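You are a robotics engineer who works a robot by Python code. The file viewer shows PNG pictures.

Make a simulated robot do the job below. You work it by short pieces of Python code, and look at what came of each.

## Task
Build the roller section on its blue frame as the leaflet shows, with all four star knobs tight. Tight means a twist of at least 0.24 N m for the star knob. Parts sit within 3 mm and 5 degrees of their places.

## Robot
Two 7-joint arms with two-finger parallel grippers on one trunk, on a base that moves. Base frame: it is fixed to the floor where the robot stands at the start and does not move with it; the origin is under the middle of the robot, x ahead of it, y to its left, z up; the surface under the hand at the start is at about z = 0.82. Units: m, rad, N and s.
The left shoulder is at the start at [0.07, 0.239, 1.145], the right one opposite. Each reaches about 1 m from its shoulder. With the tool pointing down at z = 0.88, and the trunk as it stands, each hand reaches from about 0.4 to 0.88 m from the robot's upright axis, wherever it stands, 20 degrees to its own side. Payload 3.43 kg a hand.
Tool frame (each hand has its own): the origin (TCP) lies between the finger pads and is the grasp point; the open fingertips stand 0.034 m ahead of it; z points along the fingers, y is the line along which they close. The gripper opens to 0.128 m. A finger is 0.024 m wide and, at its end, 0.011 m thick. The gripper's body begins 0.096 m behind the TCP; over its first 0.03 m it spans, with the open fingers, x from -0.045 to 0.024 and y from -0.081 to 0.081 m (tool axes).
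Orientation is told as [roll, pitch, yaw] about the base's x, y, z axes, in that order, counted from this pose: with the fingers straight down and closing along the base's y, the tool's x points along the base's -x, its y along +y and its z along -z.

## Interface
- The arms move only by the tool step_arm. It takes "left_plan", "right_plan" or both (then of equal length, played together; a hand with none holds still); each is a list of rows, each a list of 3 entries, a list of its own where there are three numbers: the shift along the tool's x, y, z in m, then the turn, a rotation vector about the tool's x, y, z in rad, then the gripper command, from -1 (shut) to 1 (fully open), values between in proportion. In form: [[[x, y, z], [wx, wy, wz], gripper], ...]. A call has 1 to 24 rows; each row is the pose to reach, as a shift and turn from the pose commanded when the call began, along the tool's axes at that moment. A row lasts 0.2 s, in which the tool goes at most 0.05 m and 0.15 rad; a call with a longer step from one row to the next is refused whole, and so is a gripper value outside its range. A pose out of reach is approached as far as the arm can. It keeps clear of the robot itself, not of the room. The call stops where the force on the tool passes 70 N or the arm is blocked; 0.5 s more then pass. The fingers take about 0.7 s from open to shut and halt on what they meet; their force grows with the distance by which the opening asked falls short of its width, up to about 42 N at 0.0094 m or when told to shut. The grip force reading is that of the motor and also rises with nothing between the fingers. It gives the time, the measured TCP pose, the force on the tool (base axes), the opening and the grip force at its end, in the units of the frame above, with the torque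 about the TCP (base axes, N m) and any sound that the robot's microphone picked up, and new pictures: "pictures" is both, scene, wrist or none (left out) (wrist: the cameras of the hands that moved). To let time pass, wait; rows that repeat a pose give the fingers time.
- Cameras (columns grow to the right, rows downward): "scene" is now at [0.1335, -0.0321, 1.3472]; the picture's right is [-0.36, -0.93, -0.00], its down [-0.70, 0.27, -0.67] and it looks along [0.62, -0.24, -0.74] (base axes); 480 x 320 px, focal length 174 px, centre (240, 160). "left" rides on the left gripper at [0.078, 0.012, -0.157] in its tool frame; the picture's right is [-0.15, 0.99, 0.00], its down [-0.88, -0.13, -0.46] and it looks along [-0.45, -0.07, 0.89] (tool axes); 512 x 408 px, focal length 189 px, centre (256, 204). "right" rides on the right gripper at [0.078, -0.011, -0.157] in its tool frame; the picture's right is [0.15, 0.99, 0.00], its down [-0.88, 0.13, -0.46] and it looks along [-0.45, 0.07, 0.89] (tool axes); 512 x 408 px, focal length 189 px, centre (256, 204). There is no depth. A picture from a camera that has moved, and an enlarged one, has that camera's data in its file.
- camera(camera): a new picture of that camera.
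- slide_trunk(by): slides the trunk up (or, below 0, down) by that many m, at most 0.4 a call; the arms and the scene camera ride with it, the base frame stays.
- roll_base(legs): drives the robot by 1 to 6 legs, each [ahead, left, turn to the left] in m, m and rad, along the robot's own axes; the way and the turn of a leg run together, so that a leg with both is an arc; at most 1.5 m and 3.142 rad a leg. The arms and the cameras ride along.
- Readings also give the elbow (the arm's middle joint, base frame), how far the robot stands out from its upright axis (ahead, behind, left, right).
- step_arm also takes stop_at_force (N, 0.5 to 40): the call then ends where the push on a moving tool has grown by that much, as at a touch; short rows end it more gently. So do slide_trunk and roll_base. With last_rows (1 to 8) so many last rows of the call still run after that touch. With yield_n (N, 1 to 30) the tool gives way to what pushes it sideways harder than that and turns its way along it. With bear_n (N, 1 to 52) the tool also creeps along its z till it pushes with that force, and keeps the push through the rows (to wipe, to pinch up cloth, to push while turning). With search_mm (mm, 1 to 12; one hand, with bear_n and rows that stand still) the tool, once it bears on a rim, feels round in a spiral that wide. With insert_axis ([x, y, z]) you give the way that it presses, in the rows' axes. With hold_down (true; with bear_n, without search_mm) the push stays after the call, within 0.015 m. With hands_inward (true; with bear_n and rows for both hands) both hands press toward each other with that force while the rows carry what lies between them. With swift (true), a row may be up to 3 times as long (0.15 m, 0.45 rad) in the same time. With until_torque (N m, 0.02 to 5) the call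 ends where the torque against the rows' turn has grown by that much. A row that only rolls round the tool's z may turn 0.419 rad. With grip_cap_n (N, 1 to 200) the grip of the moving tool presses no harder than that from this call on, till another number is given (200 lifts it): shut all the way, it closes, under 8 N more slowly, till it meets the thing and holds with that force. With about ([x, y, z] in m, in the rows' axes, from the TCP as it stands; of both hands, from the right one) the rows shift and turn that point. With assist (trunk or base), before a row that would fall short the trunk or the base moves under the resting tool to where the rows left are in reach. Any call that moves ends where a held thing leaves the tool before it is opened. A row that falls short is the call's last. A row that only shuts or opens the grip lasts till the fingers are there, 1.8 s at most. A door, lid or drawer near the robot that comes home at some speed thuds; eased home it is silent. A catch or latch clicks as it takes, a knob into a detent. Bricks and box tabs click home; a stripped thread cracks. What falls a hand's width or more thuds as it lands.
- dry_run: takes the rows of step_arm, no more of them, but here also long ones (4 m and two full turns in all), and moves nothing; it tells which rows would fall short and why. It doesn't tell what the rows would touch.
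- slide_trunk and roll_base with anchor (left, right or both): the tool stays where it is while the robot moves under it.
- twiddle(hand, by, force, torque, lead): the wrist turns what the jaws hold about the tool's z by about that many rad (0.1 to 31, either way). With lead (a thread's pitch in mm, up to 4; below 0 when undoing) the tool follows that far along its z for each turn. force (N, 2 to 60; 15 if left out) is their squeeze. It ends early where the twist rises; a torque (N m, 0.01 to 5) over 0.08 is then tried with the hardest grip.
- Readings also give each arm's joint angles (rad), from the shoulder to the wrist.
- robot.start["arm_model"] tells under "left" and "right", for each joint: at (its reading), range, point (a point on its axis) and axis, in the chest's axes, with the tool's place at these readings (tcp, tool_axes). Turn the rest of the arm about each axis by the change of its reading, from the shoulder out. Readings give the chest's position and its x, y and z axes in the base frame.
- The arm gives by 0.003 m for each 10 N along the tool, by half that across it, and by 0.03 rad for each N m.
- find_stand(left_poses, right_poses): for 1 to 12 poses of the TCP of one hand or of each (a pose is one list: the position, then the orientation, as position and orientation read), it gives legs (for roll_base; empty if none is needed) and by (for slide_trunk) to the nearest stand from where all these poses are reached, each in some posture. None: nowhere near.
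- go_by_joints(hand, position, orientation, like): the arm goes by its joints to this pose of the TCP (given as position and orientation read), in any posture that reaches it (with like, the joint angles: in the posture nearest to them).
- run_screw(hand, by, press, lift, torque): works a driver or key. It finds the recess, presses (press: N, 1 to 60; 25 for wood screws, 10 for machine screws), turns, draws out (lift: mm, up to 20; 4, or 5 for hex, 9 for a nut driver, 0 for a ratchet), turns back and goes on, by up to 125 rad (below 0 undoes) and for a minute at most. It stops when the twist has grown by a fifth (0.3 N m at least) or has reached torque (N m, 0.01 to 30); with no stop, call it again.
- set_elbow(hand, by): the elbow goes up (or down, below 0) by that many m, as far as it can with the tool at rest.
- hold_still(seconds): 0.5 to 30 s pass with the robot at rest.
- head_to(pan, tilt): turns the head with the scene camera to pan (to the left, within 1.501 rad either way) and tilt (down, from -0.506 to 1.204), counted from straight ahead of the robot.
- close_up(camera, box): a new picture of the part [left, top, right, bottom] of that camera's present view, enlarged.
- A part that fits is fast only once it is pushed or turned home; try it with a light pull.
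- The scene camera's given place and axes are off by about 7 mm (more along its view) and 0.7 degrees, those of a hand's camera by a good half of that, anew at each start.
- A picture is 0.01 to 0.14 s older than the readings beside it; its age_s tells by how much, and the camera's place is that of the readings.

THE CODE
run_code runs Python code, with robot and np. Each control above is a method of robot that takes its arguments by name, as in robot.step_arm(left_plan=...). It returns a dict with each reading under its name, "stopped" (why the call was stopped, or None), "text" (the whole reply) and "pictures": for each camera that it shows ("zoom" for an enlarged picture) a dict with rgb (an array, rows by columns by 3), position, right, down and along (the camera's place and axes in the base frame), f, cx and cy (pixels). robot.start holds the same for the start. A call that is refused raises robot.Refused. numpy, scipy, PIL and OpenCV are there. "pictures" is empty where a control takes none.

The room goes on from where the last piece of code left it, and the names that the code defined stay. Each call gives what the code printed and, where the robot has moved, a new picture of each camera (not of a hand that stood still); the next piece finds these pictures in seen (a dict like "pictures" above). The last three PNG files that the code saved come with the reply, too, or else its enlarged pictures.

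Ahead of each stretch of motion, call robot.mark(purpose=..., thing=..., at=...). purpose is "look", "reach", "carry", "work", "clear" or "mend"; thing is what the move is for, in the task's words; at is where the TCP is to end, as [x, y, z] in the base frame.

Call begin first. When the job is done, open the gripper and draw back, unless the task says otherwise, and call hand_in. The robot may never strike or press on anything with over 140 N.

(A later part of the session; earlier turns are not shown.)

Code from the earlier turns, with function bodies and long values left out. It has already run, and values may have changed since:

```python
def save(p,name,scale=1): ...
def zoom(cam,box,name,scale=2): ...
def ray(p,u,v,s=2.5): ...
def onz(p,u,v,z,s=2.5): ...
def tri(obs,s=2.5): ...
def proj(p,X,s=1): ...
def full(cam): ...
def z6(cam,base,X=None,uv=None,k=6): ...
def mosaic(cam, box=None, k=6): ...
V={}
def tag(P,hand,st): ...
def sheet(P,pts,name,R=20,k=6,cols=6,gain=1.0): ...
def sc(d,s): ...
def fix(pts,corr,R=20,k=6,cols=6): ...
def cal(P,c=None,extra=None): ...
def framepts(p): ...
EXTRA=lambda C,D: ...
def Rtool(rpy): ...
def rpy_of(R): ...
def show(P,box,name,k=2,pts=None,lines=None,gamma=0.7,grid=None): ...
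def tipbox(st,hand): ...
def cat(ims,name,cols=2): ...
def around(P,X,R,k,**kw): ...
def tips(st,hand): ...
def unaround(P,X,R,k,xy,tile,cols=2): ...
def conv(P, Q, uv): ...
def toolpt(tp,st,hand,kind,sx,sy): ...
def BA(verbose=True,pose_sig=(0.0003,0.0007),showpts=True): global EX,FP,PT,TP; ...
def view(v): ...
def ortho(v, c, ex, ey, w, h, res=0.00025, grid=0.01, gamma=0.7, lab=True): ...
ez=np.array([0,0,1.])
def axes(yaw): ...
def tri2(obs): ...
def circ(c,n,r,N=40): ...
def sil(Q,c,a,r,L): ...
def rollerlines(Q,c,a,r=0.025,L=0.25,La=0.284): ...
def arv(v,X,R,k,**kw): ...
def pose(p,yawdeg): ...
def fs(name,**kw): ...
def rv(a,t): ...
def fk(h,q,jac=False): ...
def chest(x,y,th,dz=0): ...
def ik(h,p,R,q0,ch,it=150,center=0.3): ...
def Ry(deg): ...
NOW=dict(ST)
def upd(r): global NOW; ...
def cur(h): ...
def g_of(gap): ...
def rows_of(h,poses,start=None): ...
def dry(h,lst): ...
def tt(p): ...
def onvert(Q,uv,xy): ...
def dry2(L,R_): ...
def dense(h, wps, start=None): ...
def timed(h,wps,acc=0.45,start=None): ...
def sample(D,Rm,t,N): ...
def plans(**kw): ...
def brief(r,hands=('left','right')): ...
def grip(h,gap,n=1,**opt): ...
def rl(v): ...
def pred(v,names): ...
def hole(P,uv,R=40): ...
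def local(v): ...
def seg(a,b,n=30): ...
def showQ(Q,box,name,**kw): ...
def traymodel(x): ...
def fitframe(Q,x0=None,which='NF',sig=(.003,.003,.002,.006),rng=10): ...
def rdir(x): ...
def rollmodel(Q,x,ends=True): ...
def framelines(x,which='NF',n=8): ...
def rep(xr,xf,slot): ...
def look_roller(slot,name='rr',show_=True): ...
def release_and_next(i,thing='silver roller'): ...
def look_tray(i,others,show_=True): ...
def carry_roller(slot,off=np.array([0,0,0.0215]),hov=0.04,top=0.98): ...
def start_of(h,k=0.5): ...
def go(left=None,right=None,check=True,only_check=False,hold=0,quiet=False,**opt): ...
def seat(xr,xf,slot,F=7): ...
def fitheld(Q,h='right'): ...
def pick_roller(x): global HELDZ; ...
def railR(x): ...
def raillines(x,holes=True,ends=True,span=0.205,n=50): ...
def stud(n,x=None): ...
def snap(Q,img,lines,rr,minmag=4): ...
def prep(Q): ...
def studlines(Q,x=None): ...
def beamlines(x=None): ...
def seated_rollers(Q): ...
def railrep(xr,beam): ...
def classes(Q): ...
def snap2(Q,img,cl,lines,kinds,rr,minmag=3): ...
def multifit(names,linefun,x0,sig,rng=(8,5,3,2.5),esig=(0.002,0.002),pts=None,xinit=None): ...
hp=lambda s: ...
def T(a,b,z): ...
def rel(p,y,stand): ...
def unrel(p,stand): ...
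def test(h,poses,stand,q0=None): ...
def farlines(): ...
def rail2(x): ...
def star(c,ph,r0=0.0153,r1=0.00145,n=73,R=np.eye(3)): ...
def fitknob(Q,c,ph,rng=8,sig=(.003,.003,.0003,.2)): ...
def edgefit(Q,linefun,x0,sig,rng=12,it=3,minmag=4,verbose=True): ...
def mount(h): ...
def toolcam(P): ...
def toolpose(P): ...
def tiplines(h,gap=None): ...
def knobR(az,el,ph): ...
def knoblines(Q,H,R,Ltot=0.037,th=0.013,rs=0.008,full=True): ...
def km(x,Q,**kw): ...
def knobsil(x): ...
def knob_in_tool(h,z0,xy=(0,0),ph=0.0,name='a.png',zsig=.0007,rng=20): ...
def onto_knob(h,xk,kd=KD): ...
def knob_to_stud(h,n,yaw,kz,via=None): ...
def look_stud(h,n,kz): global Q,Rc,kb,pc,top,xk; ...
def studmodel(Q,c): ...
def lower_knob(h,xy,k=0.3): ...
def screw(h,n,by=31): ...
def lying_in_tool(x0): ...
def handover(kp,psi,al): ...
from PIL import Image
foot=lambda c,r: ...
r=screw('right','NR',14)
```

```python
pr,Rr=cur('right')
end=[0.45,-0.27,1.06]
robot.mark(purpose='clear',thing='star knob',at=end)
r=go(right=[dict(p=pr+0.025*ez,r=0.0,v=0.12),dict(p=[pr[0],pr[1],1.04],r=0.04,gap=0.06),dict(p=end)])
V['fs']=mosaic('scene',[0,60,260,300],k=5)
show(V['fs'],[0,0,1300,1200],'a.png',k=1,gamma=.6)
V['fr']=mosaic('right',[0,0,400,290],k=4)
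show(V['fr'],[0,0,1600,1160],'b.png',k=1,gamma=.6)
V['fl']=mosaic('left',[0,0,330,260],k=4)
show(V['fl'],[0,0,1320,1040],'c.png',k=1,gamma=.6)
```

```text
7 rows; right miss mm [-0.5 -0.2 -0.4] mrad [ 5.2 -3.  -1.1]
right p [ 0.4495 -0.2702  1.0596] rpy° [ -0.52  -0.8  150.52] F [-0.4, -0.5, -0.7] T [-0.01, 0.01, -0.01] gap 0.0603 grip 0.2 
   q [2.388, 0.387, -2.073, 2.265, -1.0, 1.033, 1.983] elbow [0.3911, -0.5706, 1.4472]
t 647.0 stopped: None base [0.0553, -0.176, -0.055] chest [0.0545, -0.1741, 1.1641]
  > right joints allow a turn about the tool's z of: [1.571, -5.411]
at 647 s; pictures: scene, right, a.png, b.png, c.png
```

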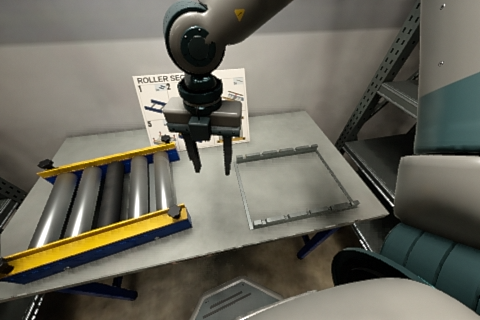

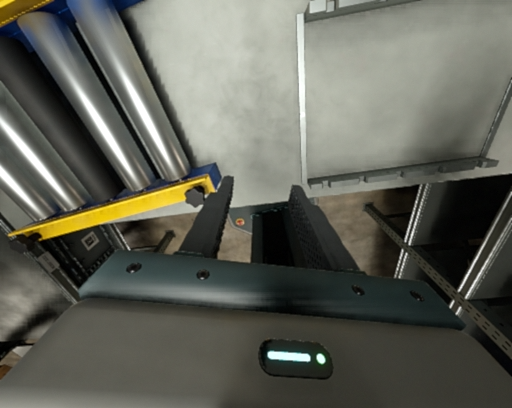

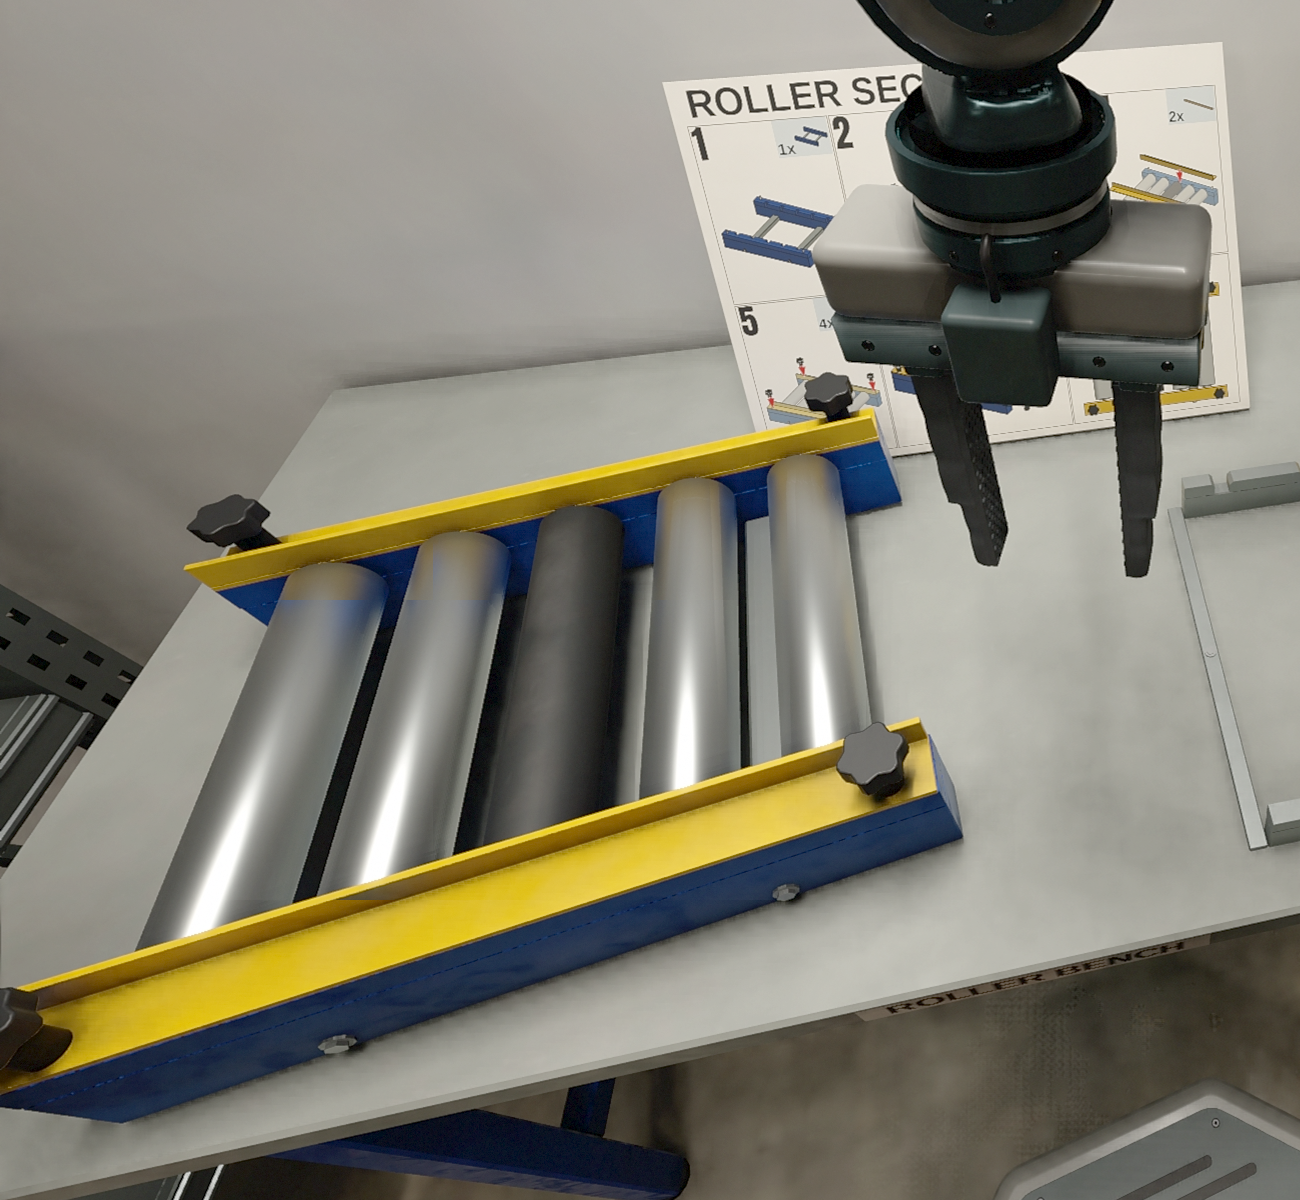

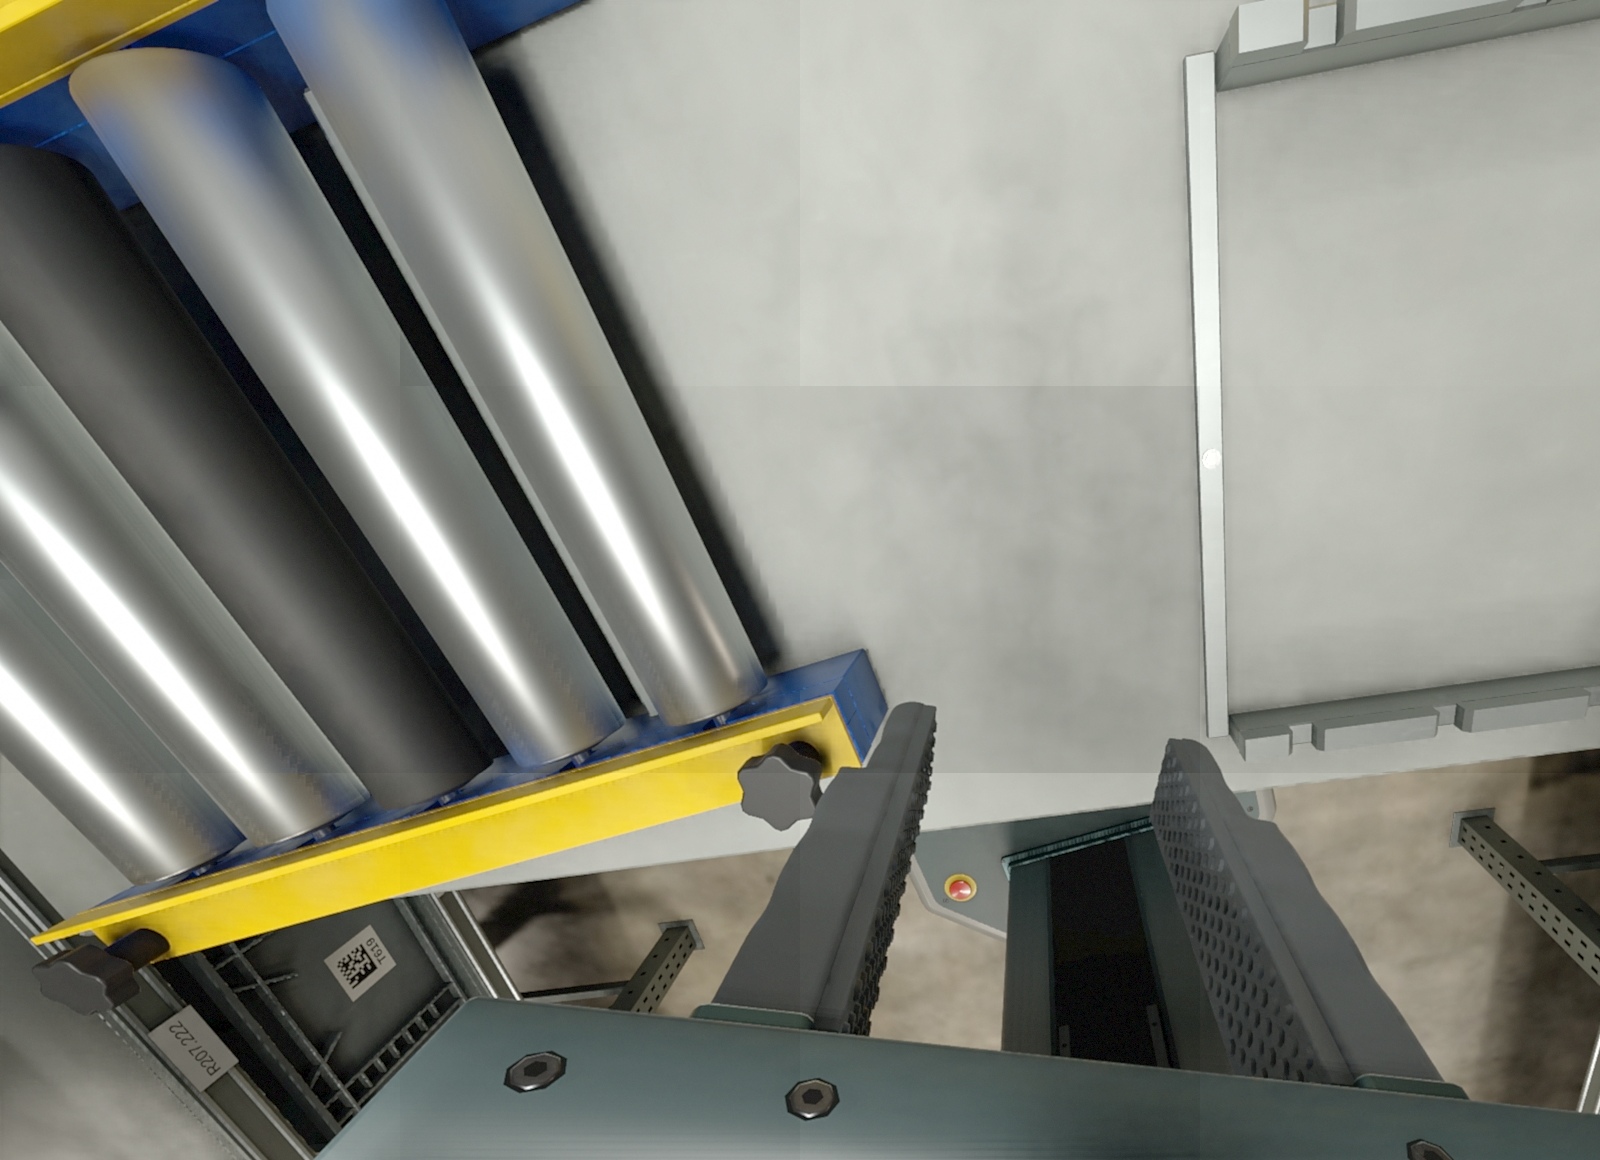

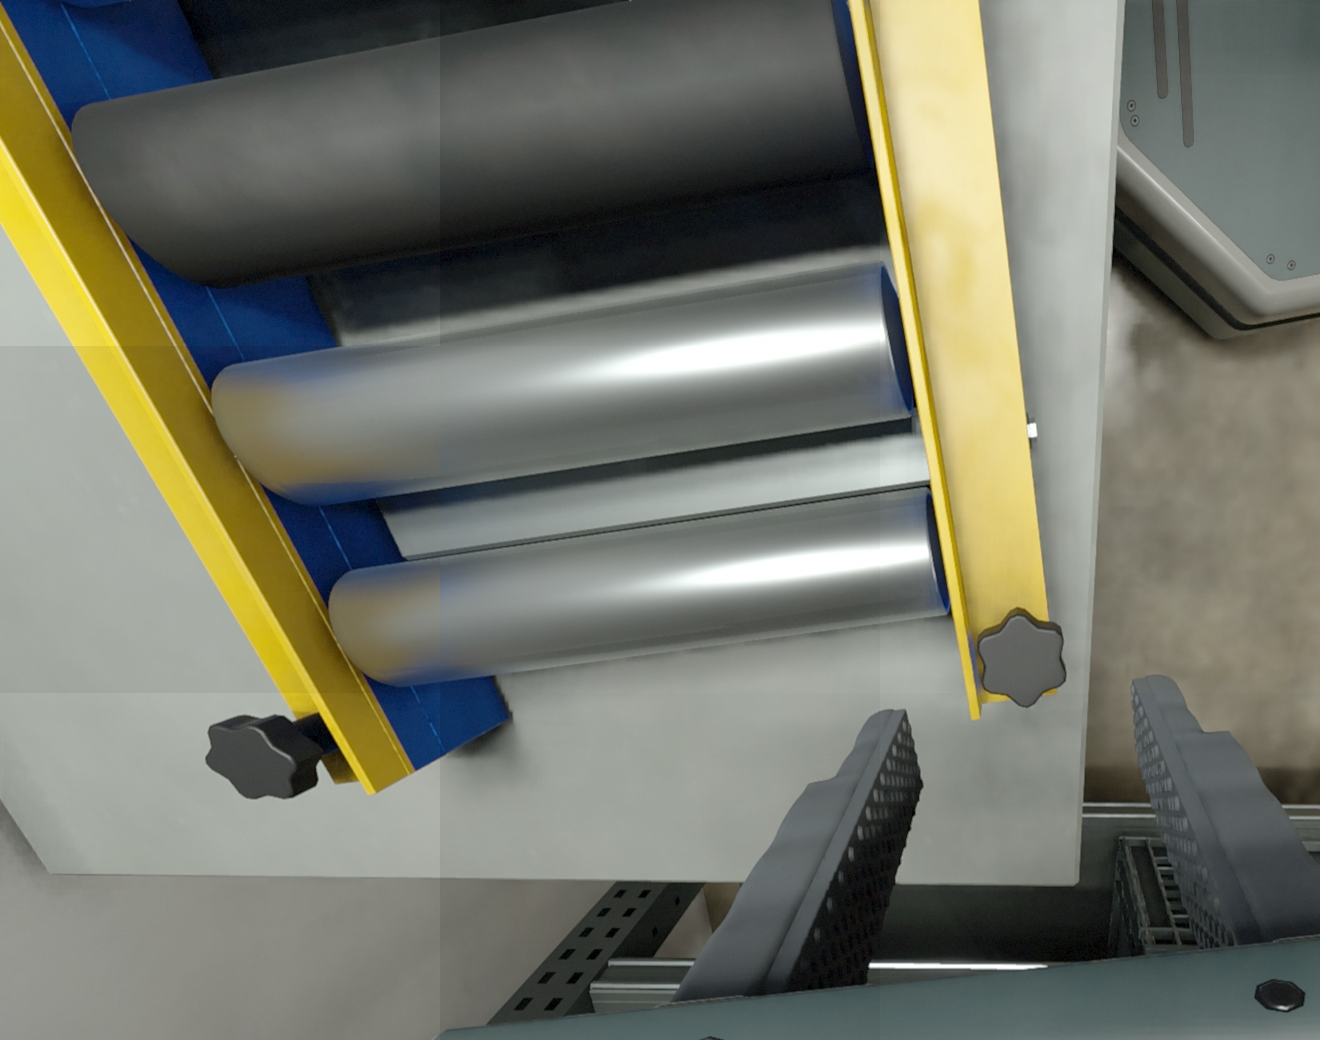

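```python
def kn(n,P):
    c=stud(n)+0.003*ez
    Qc=cal(P)
    return [foot(c,0.008),foot(c+0.038*ez,0.017),foot(c+0.038*ez,0.0145)]
ims=[]
V['z1']=mosaic('scene',[150,190,200,235],k=6);ims.append(around(V['z1'],stud('NR')+0.02*ez,80,4,lines=kn('NR',V['z1']),gamma=.5))
V['z2']=mosaic('right',[0,215,65,270],k=6);ims.append(around(V['z2'],stud('NL')+0.02*ez,128,2.5,lines=kn('NL',V['z2']),gamma=.5))
cat(ims,'a.png')
ims=[]
V['z3']=mosaic('scene',[140,120,190,160],k=6);ims.append(around(V['z3'],stud('FR')+0.02*ez,80,4,lines=kn('FR',V['z3']),gamma=.5))
V['z4']=mosaic('scene',[25,145,75,190],k=6);ims.append(around(V['z4'],stud('FL')+0.02*ez,80,4,lines=kn('FL',V['z4']),gamma=.5))
cat(ims,'b.png')
for k in V: print(k,V[k].get('cam'),V[k]['rgb'].shape,np.round(V[k]['position'],2))
import os;print([f for f in os.listdir('.') if f.endswith('.png')])
```

```text
s0 scene (1470, 2310, 3) [ 0.13 -0.03  1.35]
l0 left (1440, 2520, 3) [0.44 0.04 1.33]
r0 right (1740, 2280, 3) [ 0.36 -0.46  1.33]
l0b left (420, 1980, 3) [0.44 0.04 1.33]
r0b right (480, 2100, 3) [ 0.36 -0.46  1.33]
floor scene (390, 1080, 3) [ 0.13 -0.03  1.35]
sw scene (960, 1440, 3) [ 0.13 -0.03  1.35]
lw left (1224, 1536, 3) [0.44 0.04 1.33]
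rw right (1224, 1536, 3) [ 0.36 -0.46  1.33]
r1 right (1740, 1920, 3) [ 0.33 -0.67  1.09]
l1 left (1560, 1560, 3) [0.65 0.32 1.31]
r2 right (870, 990, 3) [ 0.33 -0.67  1.03]
r3 right (1160, 1728, 3) [0.53 0.02 1.1 ]
l3 left (800, 960, 3) [0.65 0.32 1.31]
rr right (870, 1296, 3) [ 0.52 -0.13  1.06]
rt right (870, 1200, 3) [ 0.34 -0.61  1.07]
ra right (1680, 840, 3) [ 0.66 -0.41  1.05]
sg scene (330, 660, 3) [ 0.14 -0.03  1.36]
ra2 right (1120, 560, 3) [ 0.66 -0.41  1.02]
n_s scene (510, 1020, 3) [ 0.14 -0.03  1.36]
n_r right (840, 936, 3) [0.47 0.11 1.12]
n_l left (800, 960, 3) [0.65 0.32 1.31]
f_l left (1200, 2520, 3) [0.88 0.15 1.31]
f_r right (780, 1536, 3) [ 0.69 -0.05  1.16]
f_s scene (800, 1120, 3) [ 0.35 -0.17  1.36]
rb right (1680, 840, 3) [ 0.67 -0.8   1.05]
g_l left (540, 1800, 3) [0.88 0.16 1.31]
g_s scene (1020, 1290, 3) [ 0.35 -0.17  1.36]
g_r right (870, 1140, 3) [0.73 0.09 1.12]
k_r right (1080, 972, 3) [0.73 0.09 1.1 ]
kl left (900, 1140, 3) [0.83 0.17 1.07]
kf left (1200, 1380, 3) [0.92 0.15 1.03]
sf scene (600, 600, 3) [ 0.35 -0.17  1.37]
kt right (600, 720, 3) [ 0.51 -0.18  1.11]
st right (570, 720, 3) [ 0.36 -0.15  1.17]
ss scene (360, 420, 3) [ 0.35 -0.17  1.37]
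kc left (360, 720, 3) [0.85 0.17 1.11]
kt2 left (720, 840, 3) [ 0.57 -0.13  1.02]
sk scene (360, 420, 3) [ 0.18 -0.21  1.37]
fs scene (1200, 1300, 3) [ 0.18 -0.21  1.37]
fr right (1160, 1600, 3) [ 0.52 -0.3   1.22]
fl left (1040, 1320, 3) [0.45 0.15 1.2 ]
z1 scene (270, 300, 3) [ 0.18 -0.21  1.37]
z2 right (330, 390, 3) [ 0.52 -0.3   1.22]
z3 scene (240, 300, 3) [ 0.18 -0.21  1.37]
z4 scene (270, 300, 3) [ 0.18 -0.21  1.37]
['leaf.png', 'a.png', 'c2.png', 'c.png', 's.png', 'l.png', 'c1.png', 'b.png']
at 647 s; pictures: a.png, b.png
```

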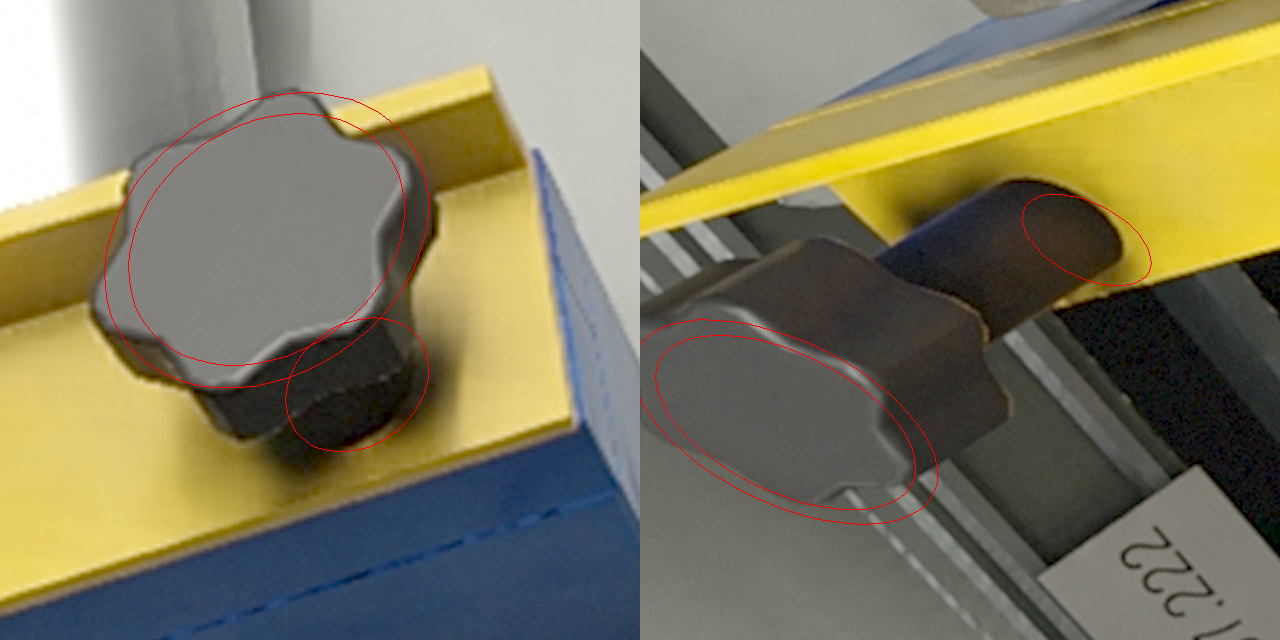

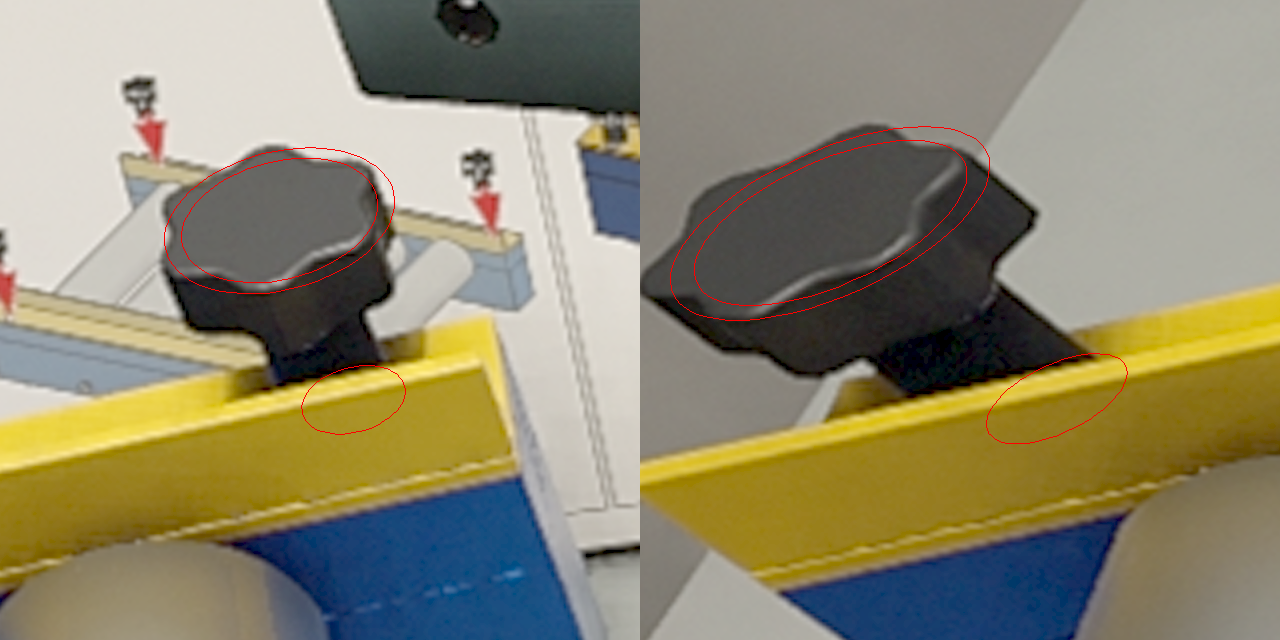

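View leaf.png

```text
The path leaf.png is not an absolute path, it should start with `/`. Maybe you meant /leaf.png?
```

```python
Image.open('leaf.png').save('c.png')
print(cur('left')[0],cur('right')[0],NOW['left_finger_gap'],NOW['right_finger_gap'])
```

```text
[0.4675 0.2214 1.0443] [ 0.4495 -0.2702  1.0596] 0.0601 0.0603
at 647 s; pictures: c.png
```

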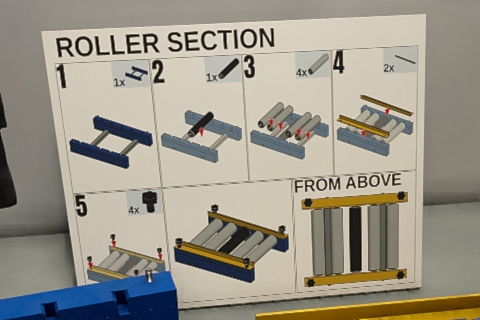

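Request:
hand_in()

```text
Handed in.
```

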